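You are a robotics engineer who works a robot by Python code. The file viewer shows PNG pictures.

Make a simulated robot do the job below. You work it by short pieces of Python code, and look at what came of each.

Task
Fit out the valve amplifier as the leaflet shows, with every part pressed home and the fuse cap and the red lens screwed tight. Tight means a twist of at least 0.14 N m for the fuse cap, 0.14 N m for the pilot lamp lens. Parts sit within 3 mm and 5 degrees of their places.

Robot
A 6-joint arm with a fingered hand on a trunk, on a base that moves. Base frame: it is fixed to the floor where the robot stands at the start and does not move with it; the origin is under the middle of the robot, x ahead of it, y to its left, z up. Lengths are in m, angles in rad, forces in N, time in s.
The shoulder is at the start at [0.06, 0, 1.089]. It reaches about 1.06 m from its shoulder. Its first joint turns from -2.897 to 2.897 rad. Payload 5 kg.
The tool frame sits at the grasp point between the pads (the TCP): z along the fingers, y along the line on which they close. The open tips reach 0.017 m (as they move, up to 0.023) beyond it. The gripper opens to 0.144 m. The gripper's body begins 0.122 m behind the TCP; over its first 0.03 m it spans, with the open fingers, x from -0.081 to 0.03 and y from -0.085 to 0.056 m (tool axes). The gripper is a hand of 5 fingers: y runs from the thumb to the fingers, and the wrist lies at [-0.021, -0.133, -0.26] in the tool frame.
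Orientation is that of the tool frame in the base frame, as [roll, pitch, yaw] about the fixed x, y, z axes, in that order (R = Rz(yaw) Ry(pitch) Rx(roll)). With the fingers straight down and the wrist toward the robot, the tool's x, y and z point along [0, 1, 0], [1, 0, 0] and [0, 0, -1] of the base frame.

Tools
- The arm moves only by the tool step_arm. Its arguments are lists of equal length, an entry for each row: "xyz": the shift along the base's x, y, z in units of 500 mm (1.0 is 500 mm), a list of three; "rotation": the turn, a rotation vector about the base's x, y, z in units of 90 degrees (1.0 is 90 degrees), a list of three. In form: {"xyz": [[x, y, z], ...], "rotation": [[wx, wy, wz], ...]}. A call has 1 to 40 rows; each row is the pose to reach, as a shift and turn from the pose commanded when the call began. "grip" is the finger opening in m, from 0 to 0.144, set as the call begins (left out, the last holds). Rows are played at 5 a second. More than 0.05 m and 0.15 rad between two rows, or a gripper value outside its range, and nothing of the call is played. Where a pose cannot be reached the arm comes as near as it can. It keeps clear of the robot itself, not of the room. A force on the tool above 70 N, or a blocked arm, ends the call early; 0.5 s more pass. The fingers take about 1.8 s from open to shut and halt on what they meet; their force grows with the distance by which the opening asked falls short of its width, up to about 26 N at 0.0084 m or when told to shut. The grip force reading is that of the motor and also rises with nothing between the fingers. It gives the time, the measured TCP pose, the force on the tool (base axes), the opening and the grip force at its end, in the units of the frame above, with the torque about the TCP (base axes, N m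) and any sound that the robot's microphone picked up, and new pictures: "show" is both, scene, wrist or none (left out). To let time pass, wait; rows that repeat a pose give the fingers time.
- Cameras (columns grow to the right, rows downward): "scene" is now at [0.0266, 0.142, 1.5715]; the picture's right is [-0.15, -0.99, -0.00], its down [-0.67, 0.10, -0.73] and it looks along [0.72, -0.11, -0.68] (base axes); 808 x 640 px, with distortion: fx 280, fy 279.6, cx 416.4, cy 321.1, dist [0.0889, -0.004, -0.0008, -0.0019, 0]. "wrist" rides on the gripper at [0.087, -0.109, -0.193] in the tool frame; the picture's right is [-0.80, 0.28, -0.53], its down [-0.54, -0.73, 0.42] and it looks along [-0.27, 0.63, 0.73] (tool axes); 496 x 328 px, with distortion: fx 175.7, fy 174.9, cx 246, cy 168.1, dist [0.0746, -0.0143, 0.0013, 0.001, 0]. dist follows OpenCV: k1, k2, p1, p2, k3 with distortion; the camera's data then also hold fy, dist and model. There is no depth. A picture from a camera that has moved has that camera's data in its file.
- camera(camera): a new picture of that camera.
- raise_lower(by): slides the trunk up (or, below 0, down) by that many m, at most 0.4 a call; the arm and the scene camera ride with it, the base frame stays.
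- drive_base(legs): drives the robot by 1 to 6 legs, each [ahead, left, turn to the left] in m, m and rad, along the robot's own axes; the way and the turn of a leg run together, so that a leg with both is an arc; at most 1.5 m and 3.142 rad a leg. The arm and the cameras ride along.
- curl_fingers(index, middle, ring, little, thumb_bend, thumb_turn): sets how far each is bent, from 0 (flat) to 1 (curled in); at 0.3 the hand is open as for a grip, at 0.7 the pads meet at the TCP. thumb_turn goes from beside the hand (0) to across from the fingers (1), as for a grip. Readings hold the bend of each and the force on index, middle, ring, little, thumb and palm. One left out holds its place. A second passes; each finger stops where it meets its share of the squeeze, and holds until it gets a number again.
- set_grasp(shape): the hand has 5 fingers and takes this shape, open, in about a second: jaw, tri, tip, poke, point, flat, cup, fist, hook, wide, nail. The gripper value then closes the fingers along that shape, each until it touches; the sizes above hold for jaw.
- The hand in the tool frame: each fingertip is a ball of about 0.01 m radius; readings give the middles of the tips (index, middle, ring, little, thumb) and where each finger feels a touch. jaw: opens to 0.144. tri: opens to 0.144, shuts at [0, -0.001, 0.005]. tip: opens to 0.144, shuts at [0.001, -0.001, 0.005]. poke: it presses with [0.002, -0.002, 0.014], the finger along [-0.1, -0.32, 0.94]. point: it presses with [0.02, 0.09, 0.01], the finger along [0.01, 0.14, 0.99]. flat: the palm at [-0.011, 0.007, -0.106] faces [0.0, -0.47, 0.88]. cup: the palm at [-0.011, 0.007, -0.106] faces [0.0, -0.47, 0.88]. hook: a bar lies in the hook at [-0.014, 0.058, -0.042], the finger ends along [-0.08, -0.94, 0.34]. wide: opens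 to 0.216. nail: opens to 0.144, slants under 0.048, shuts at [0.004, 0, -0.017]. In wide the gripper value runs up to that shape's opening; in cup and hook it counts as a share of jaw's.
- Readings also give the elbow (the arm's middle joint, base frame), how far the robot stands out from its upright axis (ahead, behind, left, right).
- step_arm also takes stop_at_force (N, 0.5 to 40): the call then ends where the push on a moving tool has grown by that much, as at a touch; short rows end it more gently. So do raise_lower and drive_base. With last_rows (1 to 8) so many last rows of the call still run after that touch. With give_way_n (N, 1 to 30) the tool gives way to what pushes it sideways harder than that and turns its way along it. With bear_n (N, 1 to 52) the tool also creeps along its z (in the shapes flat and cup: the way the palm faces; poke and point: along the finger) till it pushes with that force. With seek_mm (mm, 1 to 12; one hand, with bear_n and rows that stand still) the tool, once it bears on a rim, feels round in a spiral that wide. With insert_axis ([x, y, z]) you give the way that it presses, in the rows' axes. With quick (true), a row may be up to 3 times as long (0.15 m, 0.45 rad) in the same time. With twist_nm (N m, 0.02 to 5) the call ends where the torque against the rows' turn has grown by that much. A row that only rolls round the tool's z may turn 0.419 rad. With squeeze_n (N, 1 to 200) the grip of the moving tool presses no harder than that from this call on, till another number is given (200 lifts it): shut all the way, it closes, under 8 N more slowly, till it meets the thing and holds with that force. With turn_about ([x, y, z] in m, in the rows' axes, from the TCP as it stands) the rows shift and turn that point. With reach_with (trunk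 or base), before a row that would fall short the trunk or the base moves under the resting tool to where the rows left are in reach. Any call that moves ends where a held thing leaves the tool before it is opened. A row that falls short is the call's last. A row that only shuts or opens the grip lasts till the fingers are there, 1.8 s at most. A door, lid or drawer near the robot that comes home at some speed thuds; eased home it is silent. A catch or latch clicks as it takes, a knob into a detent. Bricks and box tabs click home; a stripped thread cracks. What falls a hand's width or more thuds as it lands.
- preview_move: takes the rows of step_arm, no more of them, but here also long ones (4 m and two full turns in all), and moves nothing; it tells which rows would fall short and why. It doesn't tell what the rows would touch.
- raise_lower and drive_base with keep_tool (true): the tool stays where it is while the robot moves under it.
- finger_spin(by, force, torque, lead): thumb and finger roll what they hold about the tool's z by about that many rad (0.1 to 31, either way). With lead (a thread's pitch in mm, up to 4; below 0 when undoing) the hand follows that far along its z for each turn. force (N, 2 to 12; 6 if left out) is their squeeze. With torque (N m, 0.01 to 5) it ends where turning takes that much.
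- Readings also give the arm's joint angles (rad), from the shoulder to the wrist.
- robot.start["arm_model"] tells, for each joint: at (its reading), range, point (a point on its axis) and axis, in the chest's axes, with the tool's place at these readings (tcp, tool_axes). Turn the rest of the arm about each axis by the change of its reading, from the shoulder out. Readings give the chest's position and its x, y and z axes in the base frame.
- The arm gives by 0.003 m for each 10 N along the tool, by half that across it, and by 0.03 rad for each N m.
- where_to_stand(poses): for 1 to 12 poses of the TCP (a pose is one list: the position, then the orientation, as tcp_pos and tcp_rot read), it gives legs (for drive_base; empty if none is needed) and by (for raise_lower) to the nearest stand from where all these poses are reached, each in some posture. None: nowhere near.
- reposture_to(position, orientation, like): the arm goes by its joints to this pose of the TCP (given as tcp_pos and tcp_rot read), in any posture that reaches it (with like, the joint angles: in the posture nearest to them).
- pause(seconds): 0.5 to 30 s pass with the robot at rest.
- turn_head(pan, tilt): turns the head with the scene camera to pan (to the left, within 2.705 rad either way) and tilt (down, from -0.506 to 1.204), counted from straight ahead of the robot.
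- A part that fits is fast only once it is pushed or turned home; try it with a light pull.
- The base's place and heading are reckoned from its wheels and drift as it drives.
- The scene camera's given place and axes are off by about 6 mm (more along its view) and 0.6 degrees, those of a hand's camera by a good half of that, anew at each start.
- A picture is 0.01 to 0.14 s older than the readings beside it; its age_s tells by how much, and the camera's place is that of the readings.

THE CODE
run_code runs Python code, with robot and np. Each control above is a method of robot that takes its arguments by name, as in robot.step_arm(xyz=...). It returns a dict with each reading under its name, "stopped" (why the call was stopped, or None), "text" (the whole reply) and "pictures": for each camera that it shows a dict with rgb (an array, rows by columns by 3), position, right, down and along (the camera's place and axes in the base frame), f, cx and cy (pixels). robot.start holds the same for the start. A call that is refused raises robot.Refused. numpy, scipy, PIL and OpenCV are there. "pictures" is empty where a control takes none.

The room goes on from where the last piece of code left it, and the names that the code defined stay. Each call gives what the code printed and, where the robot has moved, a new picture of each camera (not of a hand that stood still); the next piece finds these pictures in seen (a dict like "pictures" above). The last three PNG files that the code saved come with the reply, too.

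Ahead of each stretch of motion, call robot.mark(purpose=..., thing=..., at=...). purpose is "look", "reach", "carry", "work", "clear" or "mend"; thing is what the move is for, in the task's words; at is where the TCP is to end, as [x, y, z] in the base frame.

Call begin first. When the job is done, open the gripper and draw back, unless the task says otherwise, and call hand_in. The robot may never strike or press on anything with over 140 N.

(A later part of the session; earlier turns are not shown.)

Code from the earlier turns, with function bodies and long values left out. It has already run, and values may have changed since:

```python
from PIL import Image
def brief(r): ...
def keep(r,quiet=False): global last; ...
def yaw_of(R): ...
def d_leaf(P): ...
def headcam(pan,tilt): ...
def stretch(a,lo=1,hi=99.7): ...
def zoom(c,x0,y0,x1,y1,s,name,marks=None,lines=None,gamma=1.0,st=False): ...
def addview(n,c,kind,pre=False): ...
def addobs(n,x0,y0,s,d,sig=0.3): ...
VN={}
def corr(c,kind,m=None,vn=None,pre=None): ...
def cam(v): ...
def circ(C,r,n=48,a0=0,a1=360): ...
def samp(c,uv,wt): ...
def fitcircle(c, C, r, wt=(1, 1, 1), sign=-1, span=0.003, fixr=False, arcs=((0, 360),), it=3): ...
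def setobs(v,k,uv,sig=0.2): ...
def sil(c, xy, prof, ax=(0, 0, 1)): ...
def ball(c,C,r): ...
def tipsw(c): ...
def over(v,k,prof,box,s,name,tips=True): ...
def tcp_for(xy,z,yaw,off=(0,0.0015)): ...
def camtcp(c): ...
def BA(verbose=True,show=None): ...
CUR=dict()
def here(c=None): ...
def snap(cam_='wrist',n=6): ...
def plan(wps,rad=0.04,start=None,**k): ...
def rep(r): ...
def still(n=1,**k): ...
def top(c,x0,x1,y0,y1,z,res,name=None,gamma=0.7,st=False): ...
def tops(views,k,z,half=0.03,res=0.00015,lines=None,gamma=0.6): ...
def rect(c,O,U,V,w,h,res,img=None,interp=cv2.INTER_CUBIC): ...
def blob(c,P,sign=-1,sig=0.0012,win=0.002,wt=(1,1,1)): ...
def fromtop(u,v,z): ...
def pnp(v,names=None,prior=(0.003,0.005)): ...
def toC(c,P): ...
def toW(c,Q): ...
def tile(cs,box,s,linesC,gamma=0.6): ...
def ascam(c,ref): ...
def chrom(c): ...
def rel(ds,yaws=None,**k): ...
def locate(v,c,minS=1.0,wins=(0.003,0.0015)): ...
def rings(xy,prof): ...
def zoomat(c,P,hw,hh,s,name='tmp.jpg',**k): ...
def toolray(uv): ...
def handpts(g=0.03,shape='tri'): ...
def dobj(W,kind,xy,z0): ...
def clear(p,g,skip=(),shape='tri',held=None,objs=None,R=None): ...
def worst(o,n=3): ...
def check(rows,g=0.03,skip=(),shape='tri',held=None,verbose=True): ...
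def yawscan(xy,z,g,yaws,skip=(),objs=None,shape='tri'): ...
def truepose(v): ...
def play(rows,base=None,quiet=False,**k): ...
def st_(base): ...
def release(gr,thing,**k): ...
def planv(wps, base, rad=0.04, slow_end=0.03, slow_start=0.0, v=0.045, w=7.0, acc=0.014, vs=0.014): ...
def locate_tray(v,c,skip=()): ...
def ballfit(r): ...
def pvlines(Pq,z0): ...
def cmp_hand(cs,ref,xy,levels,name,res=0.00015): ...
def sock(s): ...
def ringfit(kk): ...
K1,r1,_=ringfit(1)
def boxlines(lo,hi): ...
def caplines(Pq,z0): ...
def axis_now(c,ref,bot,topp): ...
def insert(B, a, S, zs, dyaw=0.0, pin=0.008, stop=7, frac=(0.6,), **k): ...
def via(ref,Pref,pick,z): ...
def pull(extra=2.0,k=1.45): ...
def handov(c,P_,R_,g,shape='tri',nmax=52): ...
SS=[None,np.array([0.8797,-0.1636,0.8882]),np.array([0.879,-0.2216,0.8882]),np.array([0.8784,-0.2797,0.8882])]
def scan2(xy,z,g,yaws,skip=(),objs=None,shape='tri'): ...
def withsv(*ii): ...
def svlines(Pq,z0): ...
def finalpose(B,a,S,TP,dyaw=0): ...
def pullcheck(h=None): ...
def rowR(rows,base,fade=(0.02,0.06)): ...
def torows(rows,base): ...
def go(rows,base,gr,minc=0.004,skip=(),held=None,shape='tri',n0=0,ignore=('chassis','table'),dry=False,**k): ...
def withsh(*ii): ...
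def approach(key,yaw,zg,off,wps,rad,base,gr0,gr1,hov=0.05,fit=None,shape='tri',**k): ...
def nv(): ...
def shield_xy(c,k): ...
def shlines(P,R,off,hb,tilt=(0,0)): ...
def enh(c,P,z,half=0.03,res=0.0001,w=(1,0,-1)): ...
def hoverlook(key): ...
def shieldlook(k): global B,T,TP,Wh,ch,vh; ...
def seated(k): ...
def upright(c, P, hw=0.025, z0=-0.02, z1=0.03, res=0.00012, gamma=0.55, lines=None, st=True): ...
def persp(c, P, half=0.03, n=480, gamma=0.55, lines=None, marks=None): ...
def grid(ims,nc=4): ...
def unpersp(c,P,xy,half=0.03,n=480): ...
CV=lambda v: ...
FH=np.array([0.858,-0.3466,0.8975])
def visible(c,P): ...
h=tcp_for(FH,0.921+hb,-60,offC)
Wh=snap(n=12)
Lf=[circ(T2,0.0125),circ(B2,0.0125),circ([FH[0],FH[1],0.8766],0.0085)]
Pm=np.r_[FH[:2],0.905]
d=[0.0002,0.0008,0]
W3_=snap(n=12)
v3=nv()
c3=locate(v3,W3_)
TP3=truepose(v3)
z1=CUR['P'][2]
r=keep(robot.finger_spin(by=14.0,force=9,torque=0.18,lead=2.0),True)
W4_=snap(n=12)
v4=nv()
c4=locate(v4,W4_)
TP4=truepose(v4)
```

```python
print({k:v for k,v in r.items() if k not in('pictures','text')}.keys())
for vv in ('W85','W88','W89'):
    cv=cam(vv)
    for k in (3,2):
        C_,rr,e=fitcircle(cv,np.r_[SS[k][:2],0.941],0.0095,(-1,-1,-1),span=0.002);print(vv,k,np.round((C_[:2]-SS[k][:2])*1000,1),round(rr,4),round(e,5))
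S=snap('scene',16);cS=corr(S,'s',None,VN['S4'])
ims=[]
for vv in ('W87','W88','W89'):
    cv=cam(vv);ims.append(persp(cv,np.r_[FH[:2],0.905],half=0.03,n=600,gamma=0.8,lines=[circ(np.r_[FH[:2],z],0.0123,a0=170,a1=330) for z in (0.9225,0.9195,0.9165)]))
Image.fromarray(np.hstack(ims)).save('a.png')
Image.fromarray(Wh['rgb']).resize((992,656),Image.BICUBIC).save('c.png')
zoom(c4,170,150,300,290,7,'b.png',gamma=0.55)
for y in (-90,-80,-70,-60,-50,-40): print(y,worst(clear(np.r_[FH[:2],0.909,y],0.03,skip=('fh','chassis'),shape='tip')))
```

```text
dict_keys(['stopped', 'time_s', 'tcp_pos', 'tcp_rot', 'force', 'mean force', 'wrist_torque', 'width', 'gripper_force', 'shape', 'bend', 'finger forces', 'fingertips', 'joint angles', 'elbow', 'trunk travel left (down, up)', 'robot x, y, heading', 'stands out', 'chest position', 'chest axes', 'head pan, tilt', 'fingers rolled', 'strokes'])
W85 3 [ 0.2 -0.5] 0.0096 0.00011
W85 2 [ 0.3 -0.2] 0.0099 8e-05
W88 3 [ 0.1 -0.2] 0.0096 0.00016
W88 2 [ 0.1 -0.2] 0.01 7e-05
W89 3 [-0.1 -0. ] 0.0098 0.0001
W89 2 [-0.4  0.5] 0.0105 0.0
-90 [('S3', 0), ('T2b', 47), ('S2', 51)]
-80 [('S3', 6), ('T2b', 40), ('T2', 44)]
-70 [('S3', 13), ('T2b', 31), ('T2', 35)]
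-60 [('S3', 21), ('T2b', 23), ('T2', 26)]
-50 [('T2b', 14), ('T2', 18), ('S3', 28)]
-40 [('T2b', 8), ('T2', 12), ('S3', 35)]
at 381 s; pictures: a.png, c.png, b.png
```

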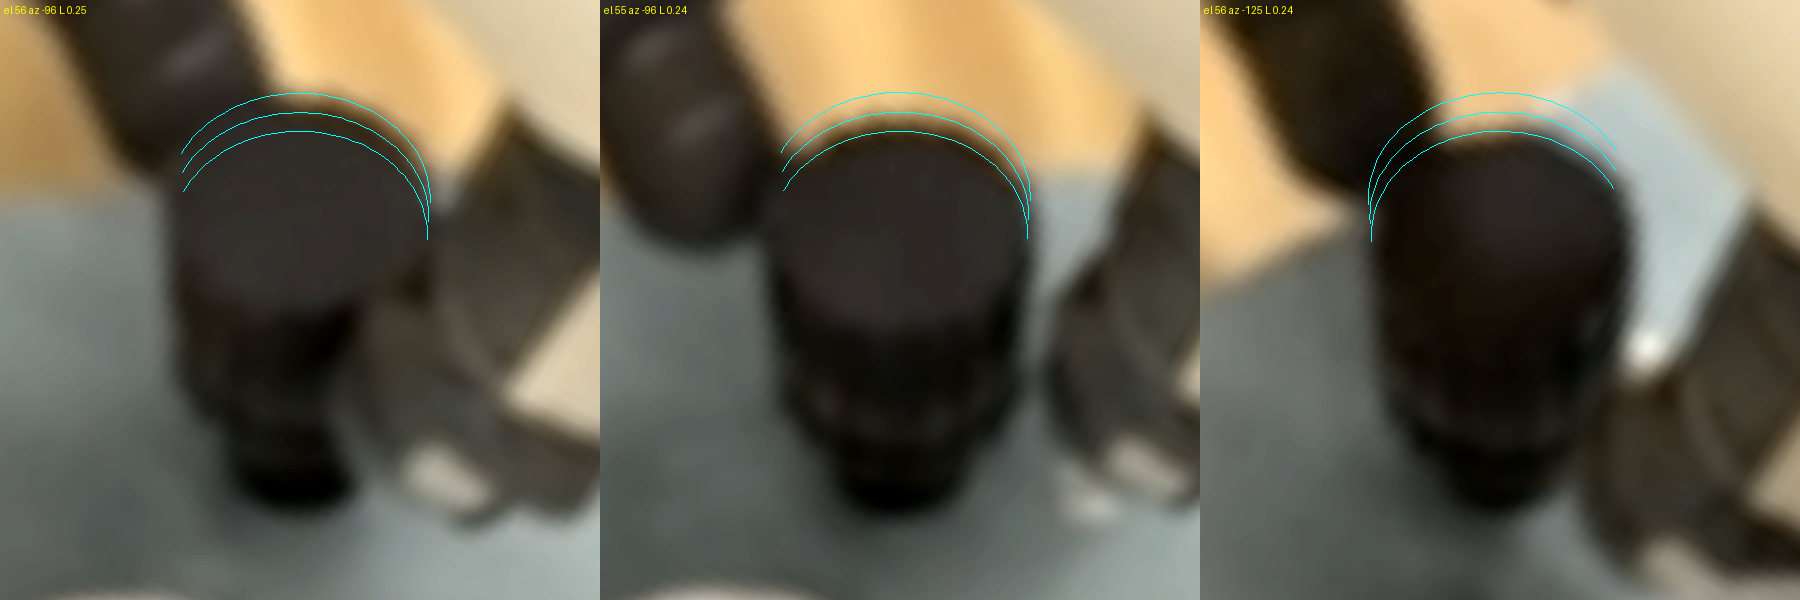

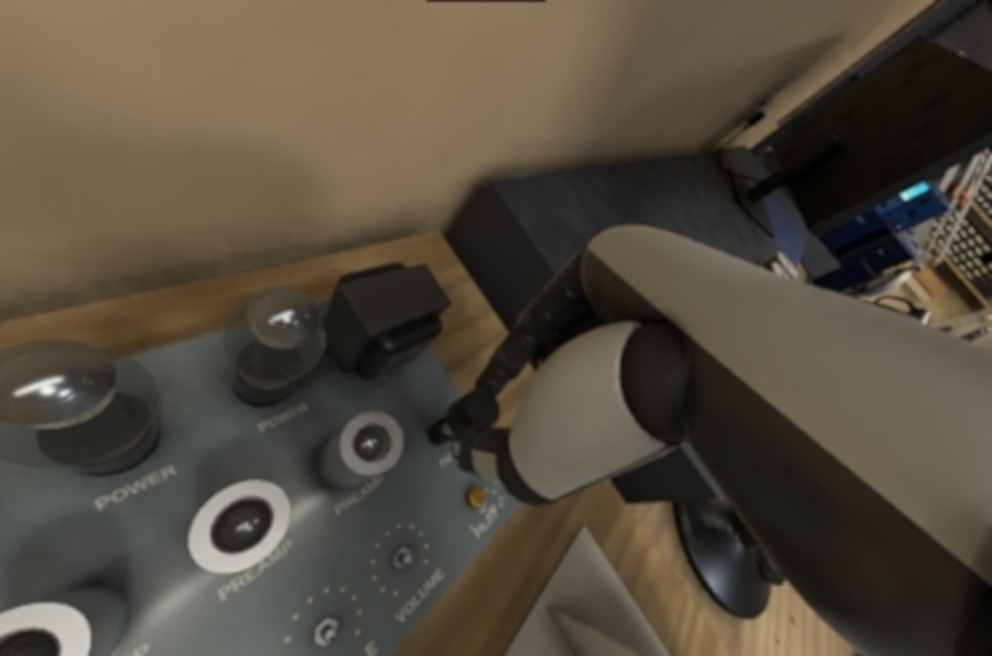

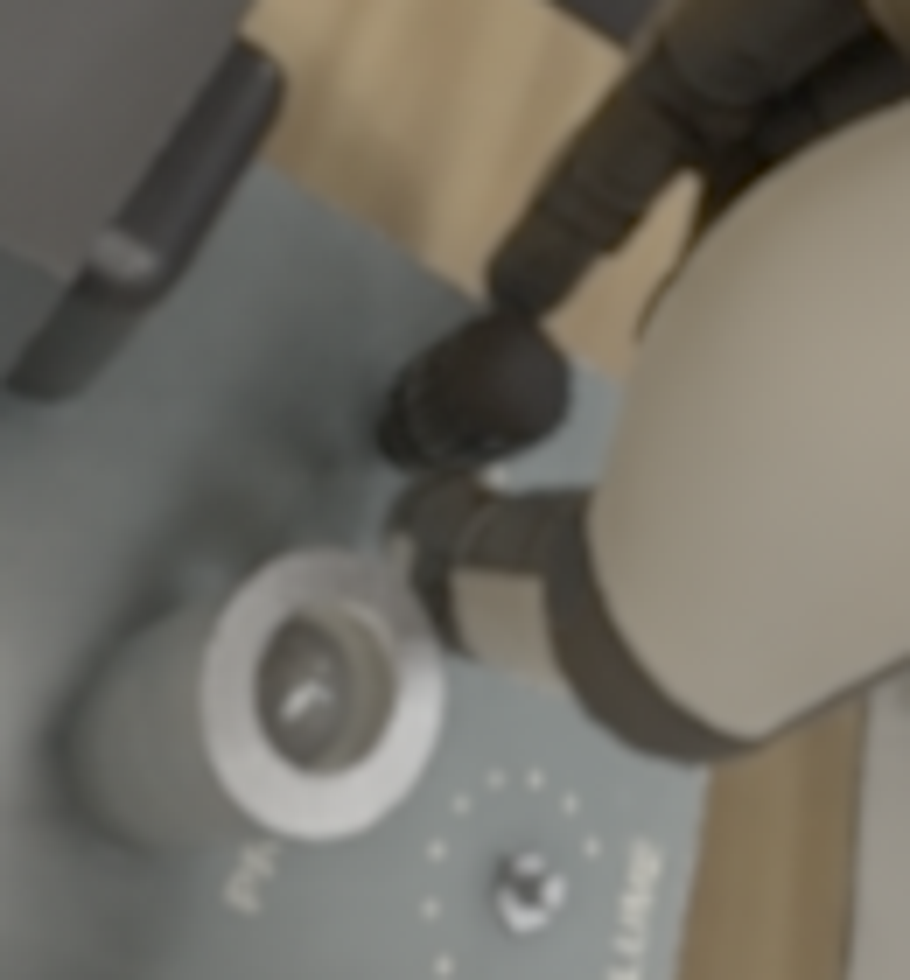

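```python
CAX=np.array([0.858,-0.3462])
g=tcp_for(CAX,0.9105,-50,(0.0006,-0.0003))
base=TP4
st0=np.r_[base[0],yaw_of(base[1])];s=np.array([0.1,0.28,0.48,0.68,0.87,1.0])[:,None];rows=st0+(g-st0)*s
robot.mark(purpose='work',thing='fuse cap',at=g[:3].tolist())
r=go(rows,base,0.034,skip=('fh',),shape='tip',minc=0.0)
W5_=snap(n=12);v5=nv();c5=locate(v5,W5_);TP5=truepose(v5);print(TP5[0],np.degrees(TP5[1][:2,2]),'cap in tool',TP5[1].T@(np.r_[CAX,0.9055]-TP5[0]))
Image.fromarray(persp(c5,np.r_[FH[:2],0.905],half=0.035,n=700,gamma=0.7,lines=[circ(np.r_[CAX,0.9163],0.0125),circ(np.r_[CAX,0.8906],0.0125)])).save('a.png')
```

```text
rows 6 ikerr 0.0000 [('S3', 2, 0), ('T2b', 15, 5), ('T2', 18, 5), ('S2', 51, 0), ('leaf_arm', 60, 5)] min|q6| 0.63 dq [0.02 0.04 0.   0.07 0.1  0.13 0.15] qend [ 0.42  0.71  0.    1.35 -0.7   0.63  0.68]
t 383.0 P [ 0.8587 -0.3451  0.9117] yaw -50.1 tilt [ 0.13 -0.08] F [-0.4, 0.6, 0.3] T [0.01, 0.02, -0.03] w 0.0346 gf 0.0 ff [0.0, 0.0, 0.1, 0.0, 0.0, 0.1] stop None
   aim [  0.8577  -0.3468   0.9105 -50.    ] err [0.9 1.8 1.2]
W90 pnp [-0.9 -1.  -0.7 -0.4 -0.1  0.1] rms 0.07 n 11
[ 0.8578 -0.3461  0.911 ] [ 0.1375 -0.1012] cap in tool [0.0001 0.0002 0.0055]
at 383 s; pictures: scene, wrist, a.png
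```

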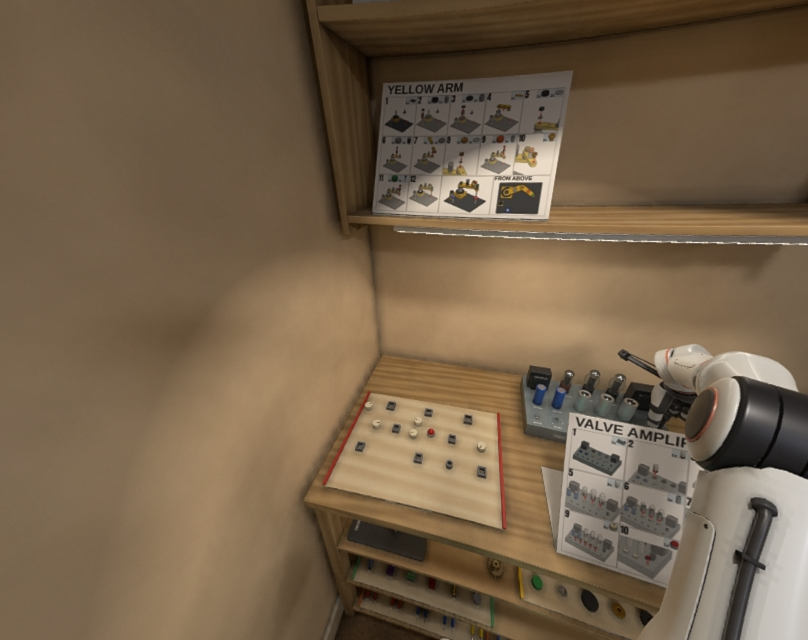

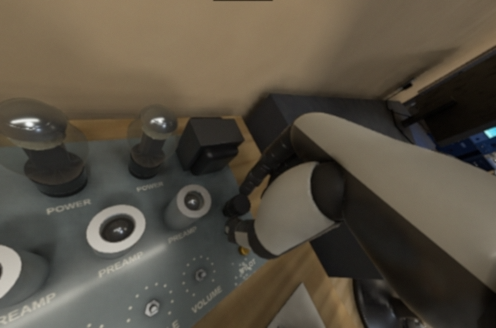

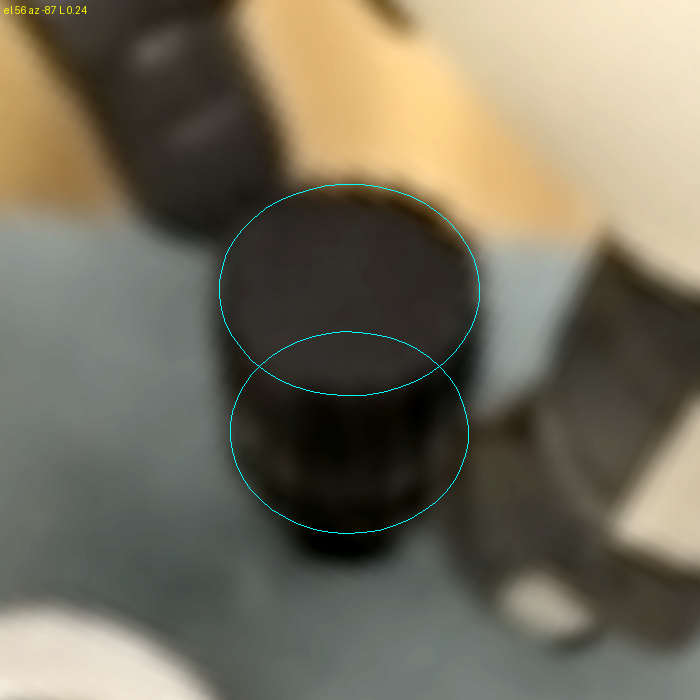

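```python
r=still(1,grip=0.0,squeeze_n=200);print(r['fingertips'],r.get('touch'))
def torq(n=6):
    T=[];Fv=[]
    for i in range(n):
        q=keep(robot.pause(seconds=0.5),True);T.append(q['wrist_torque']);Fv.append(q['mean force'])
    T=np.array(T);print('torque z',T[:,2],'mean',T.mean(0).round(3),'F',np.mean(Fv,0).round(2),q['finger forces'],q['gripper_force']);return T.mean(0)
y0=yaw_of(CUR['R'])
n=10
r=rel([[0,0,0]]*n,yaws=list(-np.arange(1,n+1)*2.8),twist_nm=0.19,turn_about=(np.r_[CAX,TP5[0][2]]-TP5[0]).tolist())
print('turned',yaw_of(CUR['R'])-y0,r['fingertips'],r.get('touch'))
T=torq(3)
```

```text
t 384.3 P [ 0.857  -0.346   0.9102] yaw -50.1 tilt [ 0.05 -0.19] F [-0.31, -0.61, 0.07] T [-0.06, 0.01, 0.05] w 0.0206 gf 25.6 ff [26.8, 0.1, 0.1, 0.0, 25.8, 0.1] stop None
[[-0.0004, 0.0196, 0.0054], [-0.0127, -0.0053, -0.0739], [-0.0355, -0.0107, -0.0859], [-0.0504, -0.0099, -0.0927], [0.0001, -0.0226, 0.0041]] [[0.0008, 0.0131, 0.0059], None, None, None, [0.0017, -0.0141, 0.0041]]
t 386.3 P [ 0.8589 -0.3454  0.9105] yaw -65.9 tilt [ 0.49 -0.2 ] F [1.4, -1.5, 1.2] T [0.0, -0.03, 0.18] w 0.0195 gf 26.2 ff [26.8, 0.0, 0.1, 0.0, 26.1, 0.1] stop stopped in row 7: the torque grew by the amount asked; the commanded pose is now the measured one
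    {'stopped in row 7': 'the torque grew by the amount asked; the commanded pose is now the measured one'}
turned -15.730012181897315 [[0.0017, 0.0188, 0.0054], [-0.0125, -0.0033, -0.083], [-0.0362, -0.0059, -0.0921], [-0.053, -0.0076, -0.1001], [-0.005, -0.0211, 0.0041]] [[0.0003, 0.0134, 0.0046], None, None, None, [-0.0036, -0.0141, 0.0036]]
torque z [0.23 0.05 0.32] mean [-0.033 -0.02   0.2  ] F [-2.14 -1.5   0.86] [27.2, 0.1, 0.1, 0.0, 27.6, 0.0] 25.9
at 388 s; pictures: scene, wrist
```

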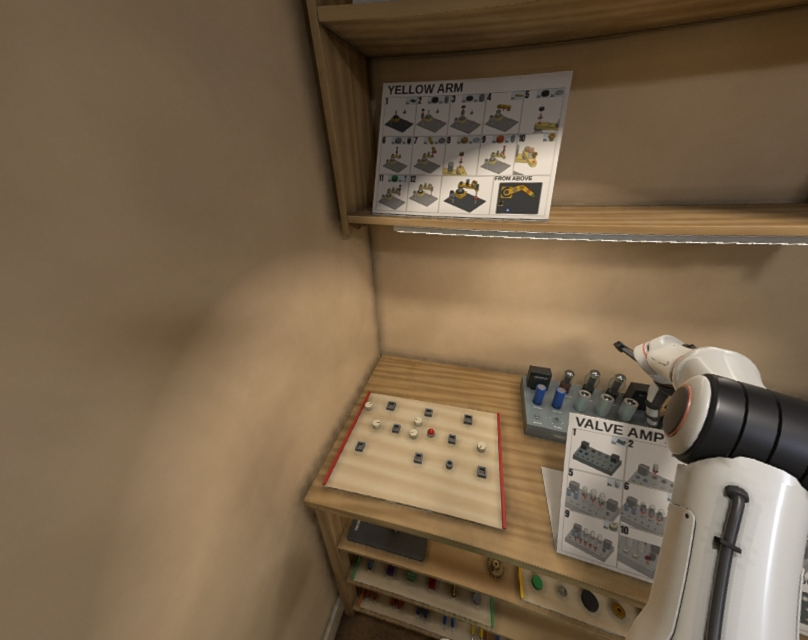

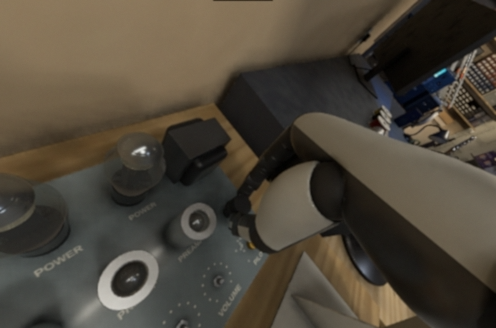

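```python
Ts=[]
for i in range(10):
    q=keep(robot.pause(seconds=0.5),True);Ts.append(q['wrist_torque'][2]);print(q['time_s'],q['wrist_torque'],q['force'],q['mean force'],q['finger forces'],q['fingertips'][0],q['fingertips'][4],q.get('heard'))
print(np.mean(Ts),np.std(Ts))
```

```text
388.3 [-0.03, -0.05, 0.28] [-2.4, -1.1, 0.1] [-1.72, -1.42, 0.51] [27.2, 0.1, 0.1, 0.0, 27.3, 0.0] [0.0013, 0.0187, 0.005] [-0.0023, -0.0206, 0.0044] None
388.9 [-0.01, 0.04, 0.36] [-1.5, -1.6, 0.2] [-1.82, -2.14, 0.7] [27.0, 0.0, 0.0, 0.1, 26.2, 0.0] [0.0013, 0.0187, 0.005] [-0.0008, -0.0212, 0.0038] None
389.4 [0.01, 0.02, 0.36] [-1.4, -2.2, 0.9] [-1.93, -1.27, 0.8] [27.0, 0.0, 0.0, 0.0, 26.2, 0.1] [0.0013, 0.0187, 0.005] [-0.0008, -0.0212, 0.0038] None
389.9 [0.0, -0.02, 0.33] [-1.8, -2.4, 1.1] [-1.87, -1.85, 0.16] [27.0, 0.0, 0.1, 0.0, 26.2, 0.0] [0.0013, 0.0187, 0.005] [-0.0008, -0.0212, 0.0038] None
390.4 [-0.03, 0.01, 0.37] [-2.1, -2.5, -0.2] [-2.47, -1.91, 0.45] [26.6, 0.1, 0.0, 0.0, 25.7, 0.0] [0.0013, 0.0187, 0.005] [-0.0008, -0.0212, 0.0038] None
390.9 [-0.02, -0.01, 0.39] [-2.4, -2.1, 0.2] [-2.5, -2.11, 0.63] [26.6, 0.0, 0.1, 0.1, 25.6, 0.0] [0.0013, 0.0187, 0.005] [-0.0008, -0.0212, 0.0038] None
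391.4 [0.0, -0.01, 0.4] [-1.9, -2.0, 0.1] [-1.89, -2.01, 0.36] [26.6, 0.0, 0.0, 0.0, 25.6, 0.1] [0.0013, 0.0187, 0.005] [-0.0008, -0.0212, 0.0038] None
391.9 [0.11, 0.03, 0.0] [10.3, -13.6, 0.1] [2.61, -3.94, 0.12] [16.3, 0.1, 0.0, 0.0, 5.0, 0.0] [0.001, 0.0165, 0.0048] [0.0191, 0.0045, -0.0047] None
392.4 [-0.17, 0.04, -0.06] [12.0, -14.4, -0.2] [14.3, -12.45, 0.14] [0.0, 0.1, 0.0, 0.1, 0.1, 0.0] [0.0037, 0.0149, 0.0057] [0.017, 0.0091, -0.006] None
392.9 [0.06, 0.03, -0.06] [20.8, -3.9, 2.2] [11.73, -5.3, -0.17] [1.5, 0.0, 0.0, 0.0, 18.8, 0.1] [0.0018, 0.0167, 0.0064] [0.0146, 0.0029, -0.002] None
0.23700000000000002 0.18466456075814874
at 393 s; pictures: scene, wrist
```

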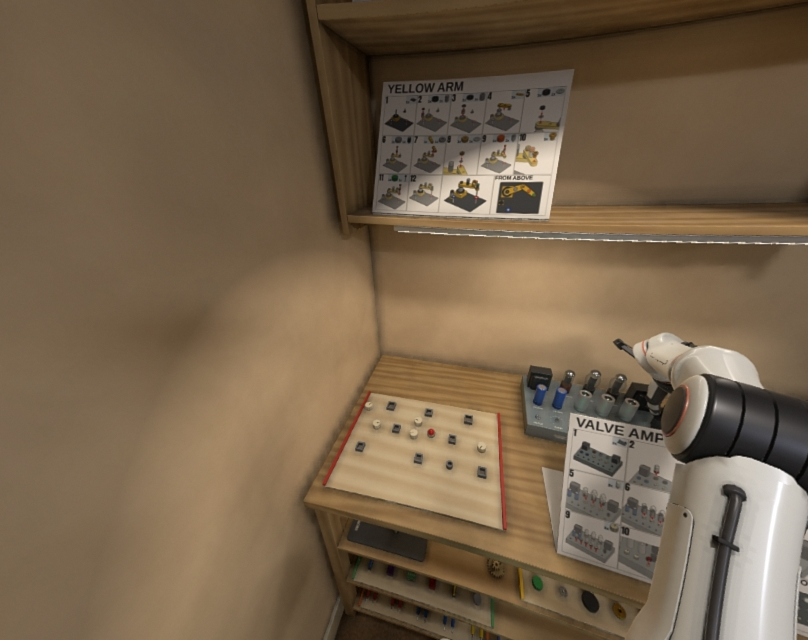

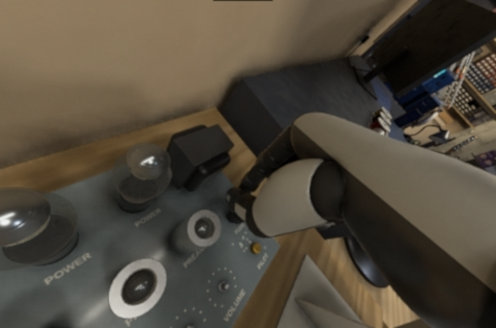

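```python
robot.mark(purpose='clear',thing='fuse cap',at=[0.858,-0.346,0.911])
r=still(3,grip=0.036);print(r['text'])
W6_=snap(n=12);v6=nv();c6=locate(v6,W6_);TP6=truepose(v6);print(TP6[0],np.degrees(TP6[1][:2,2]),yaw_of(TP6[1]))
Image.fromarray(np.hstack([persp(cv,np.r_[FH[:2],0.905],half=0.035,n=700,gamma=0.7,lines=[circ(np.r_[CAX,0.9163],0.0125),circ(np.r_[CAX,0.8906],0.0125)]) for cv in (c5,c6)])).save('a.png')
S2_=snap('scene',16);cS2=corr(S2_,'s',None,VN['S4'])
a,_=zoomat(cS,[0.88,-0.12,0.9],60,45,8,gamma=0.8);b,_=zoomat(cS2,[0.88,-0.12,0.9],60,45,8,gamma=0.8)
Image.fromarray(np.hstack([a,b])).save('b.png')
```

```text
t 395.7 P [ 0.8676 -0.3451  0.9142] yaw -66.0 tilt [ 0.88 -0.38] F [1.4, -0.21, -0.24] T [0.04, -0.02, 0.01] w 0.0366 gf 0.0 ff [0.0, 0.0, 0.0, 0.0, 0.1, 0.1] stop None
time_s: 395.7
tcp_pos: [0.866, -0.3447, 0.9158]
tcp_rot: [3.129, -0.012, 0.419]
force: [0.3, -0.6, -0.6]
mean force: [1.4, -0.21, -0.24]
wrist_torque: [0.04, -0.02, 0.01]
width: 0.0366
gripper_force: 0.0
shape: tip
bend: [0.59, 0.93, 0.95, 0.96, 0.6, 1.0]
finger forces: [0.0, 0.0, 0.0, 0.0, 0.1, 0.1]
fingertips: [[-0.0001, 0.0276, 0.0048], [-0.0121, -0.0052, -0.0673], [-0.0348, -0.0101, -0.0783], [-0.0516, -0.0116, -0.0883], [-0.0009, -0.0304, 0.0043]]
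joint angles: [0.356, 0.759, 0.0, 1.264, -0.915, 0.862, 1.004]
elbow: [0.4222, -0.0931, 1.3184]
joints allow a turn about the tool's z of: [0.698, -0.524]
trunk travel left (down, up): [-0.498, 0.092]
robot x, y, heading: [0.1117, 0.0016, -0.004]
stands out: [0.807, 0.319, 0.319, 0.415]
chest position: [0.1104, 0.0009, 1.0883]
chest axes: [[1.0, -0.0017, -0.0016], [0.0017, 1.0, 0.0004], [0.0016, -0.0004, 1.0]]
head pan, tilt: [0.25, 0.552]
W91 pnp [-0.5 -1.1  1.   0.1  0.1  0.5] rms 0.10 n 8
[ 0.867  -0.3463  0.9152] [ 0.876  -0.3748] -66.01530807458973
at 396 s; pictures: scene, wrist, a.png, b.png
```

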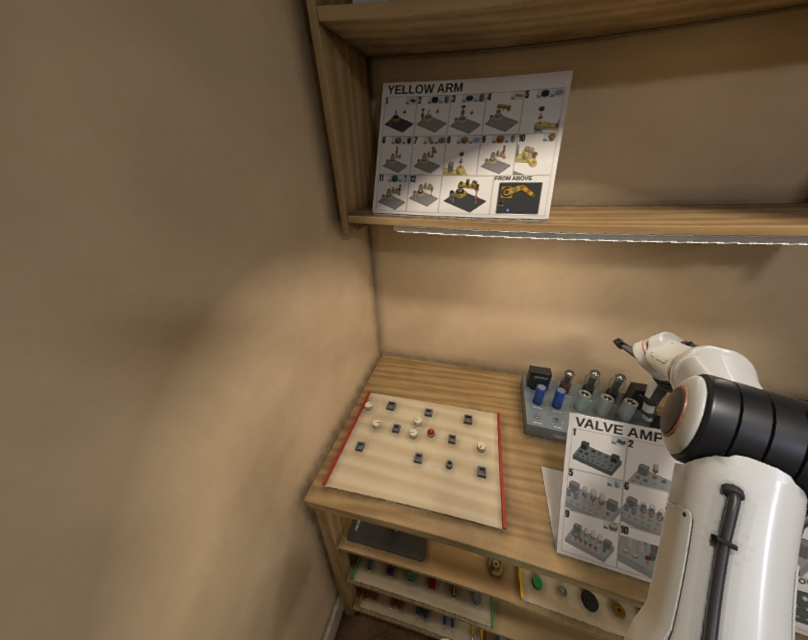

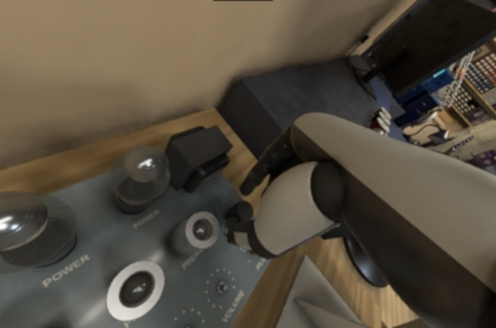

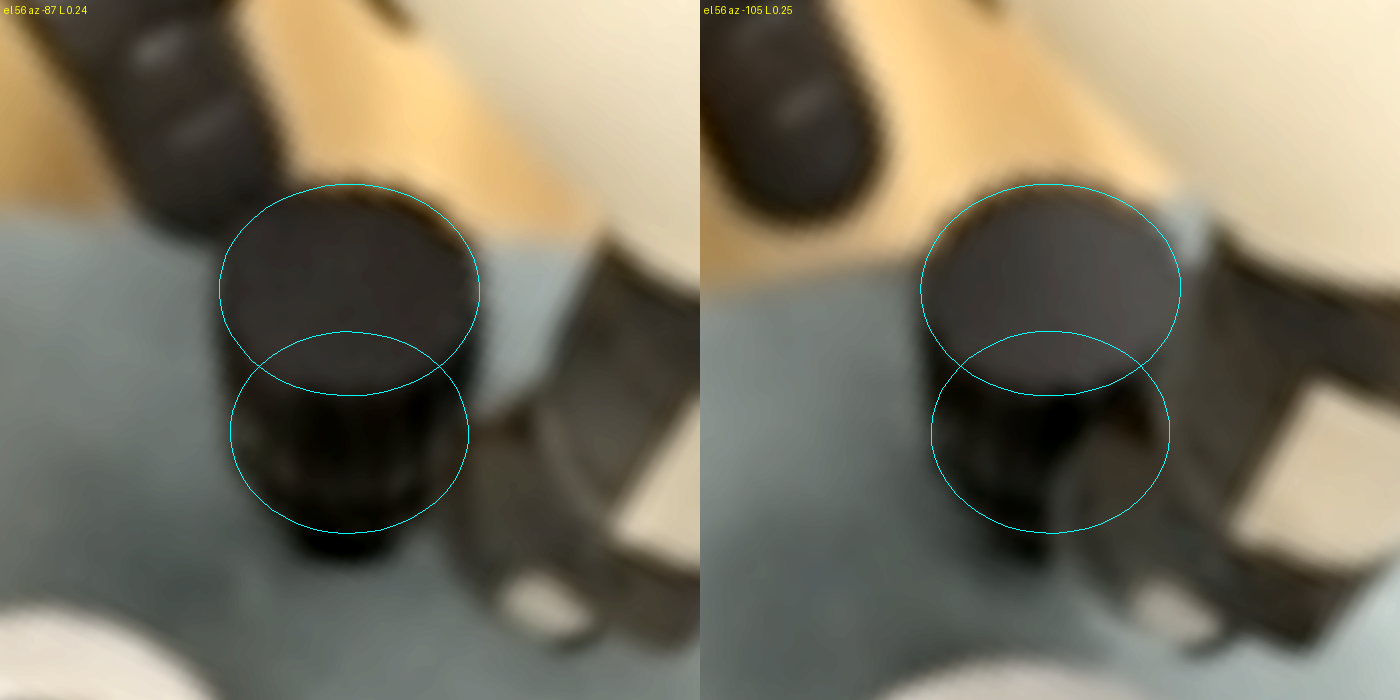

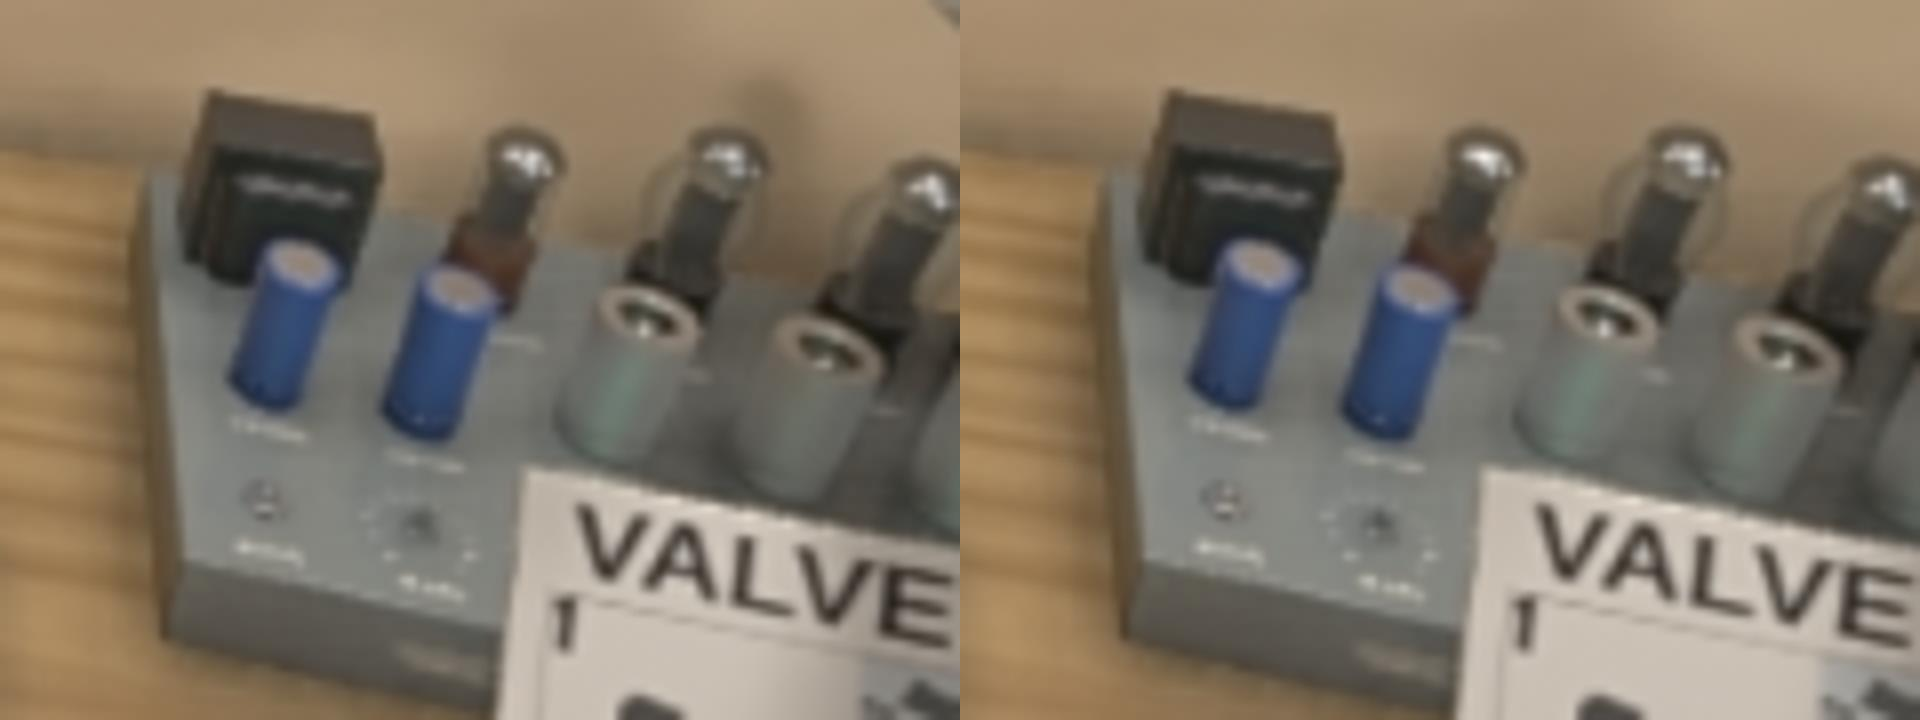

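```python
g=tcp_for(CAX,0.9105,-52,(0.0003,-0.0003))
base=TP6
st0=np.r_[base[0],yaw_of(base[1])];s=np.array([0.25,0.6,0.9,1.0])[:,None];rows=st0+(g-st0)*s
robot.mark(purpose='mend',thing='fuse cap',at=g[:3].tolist())
r=go(rows,base,0.036,skip=('fh',),shape='tip',minc=0.0)
W5_=snap(n=12);v5=nv();c5=locate(v5,W5_);TP5=truepose(v5);o=TP5[1].T@(np.r_[CAX,0.9055]-TP5[0]);print(TP5[0],np.degrees(TP5[1][:2,2]),'cap in tool',o)
assert np.hypot(o[0]-0.0003,o[1])<0.0015
r=still(1,grip=0.0);print(r['fingertips'],r.get('touch'))
y0=yaw_of(CUR['R']);n=9
r=keep(robot.step_arm(xyz=[[0,0,0]]*n,rotation=[[0,0,-2.8*(i+1)/90] for i in range(n)],twist_nm=0.18,turn_about=(np.r_[CAX,TP5[0][2]]-TP5[0]).tolist()),True);r1=r
robot.mark(purpose='clear',thing='fuse cap',at=[0.858,-0.346,0.96])
r=still(1,grip=0.036)
print(r1['text']);print('turned',yaw_of(CUR['R'])-y0, r.get('heard'))
W6_=snap(n=12);v6=nv();c6=locate(v6,W6_);TP6=truepose(v6);print(TP6[0],np.degrees(TP6[1][:2,2]),yaw_of(TP6[1]))
Image.fromarray(np.hstack([persp(cv,np.r_[FH[:2],0.905],half=0.035,n=700,gamma=0.7,lines=[circ(np.r_[CAX,0.9163],0.0125),circ(np.r_[CAX,0.8906],0.0125)]) for cv in (c5,c6)])).save('a.png')
```

```text
rows 4 ikerr 0.0000 [('S3', 14, 0), ('T2b', 17, 3), ('T2', 19, 3), ('S2', 61, 0), ('leaf_arm', 61, 3)] min|q6| 0.66 dq [0.02 0.02 0.   0.04 0.06 0.08 0.09] qend [ 0.41  0.72  0.    1.34 -0.73  0.66  0.73]
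t 396.8 P [ 0.8508 -0.3446  0.9038] yaw -52.1 tilt [-0.41 -0.14] F [0.1, 0.3, 0.1] T [-0.01, 0.01, 0.0] w 0.0368 gf 0.0 ff [0.1, 0.1, 0.0, 0.0, 0.0, 0.0] stop None
   aim [  0.8579  -0.3466   0.9105 -52.    ] err [-7.1  2.  -6.7]
W92 pnp [-1.  -1.3  0.9 -0.8  0.1 -1.5] rms 0.10 n 13
[ 0.8498 -0.3459  0.9047] [-0.4191 -0.1847] cap in tool [ 0.0063  0.0052 -0.0008]
Traceback (most recent call last):
  File "code148", line 7, in <module>
    assert np.hypot(o[0]-0.0003,o[1])<0.0015
           ^^^^^^^^^^^^^^^^^^^^^^^^^^^^^^^^^
AssertionError
at 397 s; pictures: scene, wrist
```

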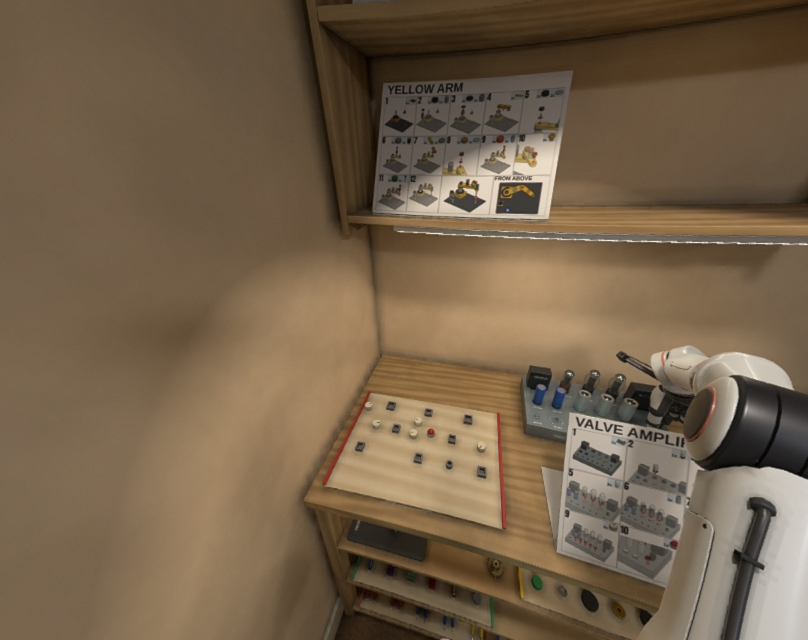

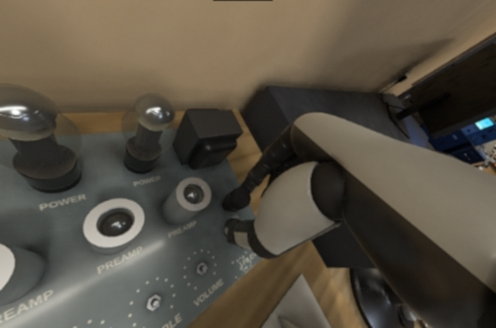

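```python
base=TP5
st0=np.r_[base[0],yaw_of(base[1])];s=np.array([0.5,1.0,1.0])[:,None];rows=st0+(g-st0)*s
r=go(rows,base,0.036,skip=('fh',),shape='tip',minc=0.0)
W5_=snap(n=12);v5=nv();c5=locate(v5,W5_);TP5=truepose(v5);o=TP5[1].T@(np.r_[CAX,0.9055]-TP5[0]);print(TP5[0],np.degrees(TP5[1][:2,2]),'cap in tool',o)
assert np.hypot(o[0]-0.0003,o[1])<0.0017
r=still(1,grip=0.0);print(r['fingertips'],r.get('touch'))
y0=yaw_of(CUR['R']);n=9
r=keep(robot.step_arm(xyz=[[0,0,0]]*n,rotation=[[0,0,-2.8*(i+1)/90] for i in range(n)],twist_nm=0.18,turn_about=(np.r_[CAX,TP5[0][2]]-TP5[0]).tolist()),True);r1=r
robot.mark(purpose='clear',thing='fuse cap',at=[0.858,-0.346,0.96])
r=still(1,grip=0.036)
print(r1['text']);print('turned',yaw_of(CUR['R'])-y0, r.get('heard'))
W6_=snap(n=12);v6=nv();c6=locate(v6,W6_);TP6=truepose(v6);print(TP6[0],np.degrees(TP6[1][:2,2]),yaw_of(TP6[1]))
Image.fromarray(np.hstack([persp(cv,np.r_[FH[:2],0.905],half=0.035,n=700,gamma=0.7,lines=[circ(np.r_[CAX,0.9163],0.0125),circ(np.r_[CAX,0.8906],0.0125)]) for cv in (c5,c6)])).save('a.png')
```

```text
rows 3 ikerr 0.0000 [('T2b', 17, 1), ('T2', 19, 1), ('S3', 27, 1), ('leaf_arm', 58, 0), ('S2', 71, 1)] min|q6| 0.64 dq [0.   0.02 0.   0.03 0.02 0.01 0.02] qend [ 0.41  0.72  0.    1.35 -0.73  0.66  0.73]
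t 397.6 P [ 0.8584 -0.3457  0.911 ] yaw -52.2 tilt [-0.19  0.48] F [0.8, -0.3, -0.1] T [0.03, 0.0, -0.01] w 0.0368 gf 0.0 ff [0.0, 0.0, 0.1, 0.1, 0.1, 0.0] stop None
   aim [  0.8579  -0.3466   0.9105 -52.    ] err [0.5 0.9 0.5]
W93 pnp [-0.1 -0.8  0.5  0.   0.  -0.1] rms 0.08 n 10
[ 0.8583 -0.3465  0.9115] [-0.1951  0.4782] cap in tool [-0.0001 -0.0004  0.006 ]
t 399.1 P [ 0.8577 -0.346   0.9099] yaw -52.2 tilt [-0.18  0.37] F [-0.05, 0.06, -0.07] T [-0.03, 0.01, -0.02] w 0.0223 gf 25.9 ff [23.5, 0.1, 0.1, 0.0, 24.2, 0.0] stop None
[[0.0014, 0.0201, 0.0042], [-0.0122, -0.0041, -0.0738], [-0.0352, -0.01, -0.0862], [-0.0512, -0.01, -0.0938], [0.0001, -0.022, 0.0038]] [[0.001, 0.0131, 0.0052], None, None, None, [0.0002, -0.0142, 0.0037]]
t 402.8 P [ 0.8601 -0.3443  0.9101] yaw -67.7 tilt [0.19 0.22] F [0.38, 0.21, -0.02] T [0.02, 0.01, 0.01] w 0.0376 gf 0.1 ff [0.0, 0.1, 0.0, 0.1, 0.0, 0.0] stop None
time_s: 401.3
tcp_pos: [0.8578, -0.3441, 0.9109]
tcp_rot: [-3.139, -0.008, 0.394]
force: [1.7, 0.9, 0.8]
wrist_torque: [-0.01, -0.01, 0.23]
width: 0.0213
gripper_force: 26.0
shape: tip
bend: [0.65, 1.0, 1.0, 1.0, 0.64, 1.0]
finger forces: [24.2, 0.1, 0.0, 0.1, 24.6, 0.0]
fingertips: [[0.0026, 0.019, 0.0038], [-0.012, -0.0038, -0.0835], [-0.0365, -0.0065, -0.0927], [-0.0533, -0.0083, -0.0998], [-0.0044, -0.0223, 0.0036]]
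touch: [[0.001, 0.0128, 0.0053], -, -, -, [-0.0034, -0.0142, 0.0037]]
joint angles: [0.36, 0.757, 0.0, 1.272, -0.913, 0.883, 1.007]
elbow: [0.4232, -0.0955, 1.3189]
joints allow a turn about the tool's z of: [0.873, -0.524]
trunk travel left (down, up): [-0.498, 0.092]
robot x, y, heading: [0.1117, 0.0016, -0.004]
stands out: [0.8, 0.319, 0.319, 0.415]
chest position: [0.1106, 0.0009, 1.0883]
chest axes: [[1.0, -0.0019, -0.0017], [0.0019, 1.0, 0.0004], [0.0017, -0.0004, 1.0]]
head pan, tilt: [0.25, 0.552]
stopped in row 7: the torque grew by the amount asked; the commanded pose is now the measured one
turned -15.504007902868146 None
W94 pnp [-1.1 -1.6  0.9  0.1  0.1  0.3] rms 0.08 n 8
[ 0.859  -0.3459  0.911 ] [0.1855 0.2256] -67.6755803117632
at 403 s; pictures: scene, wrist, a.png
```

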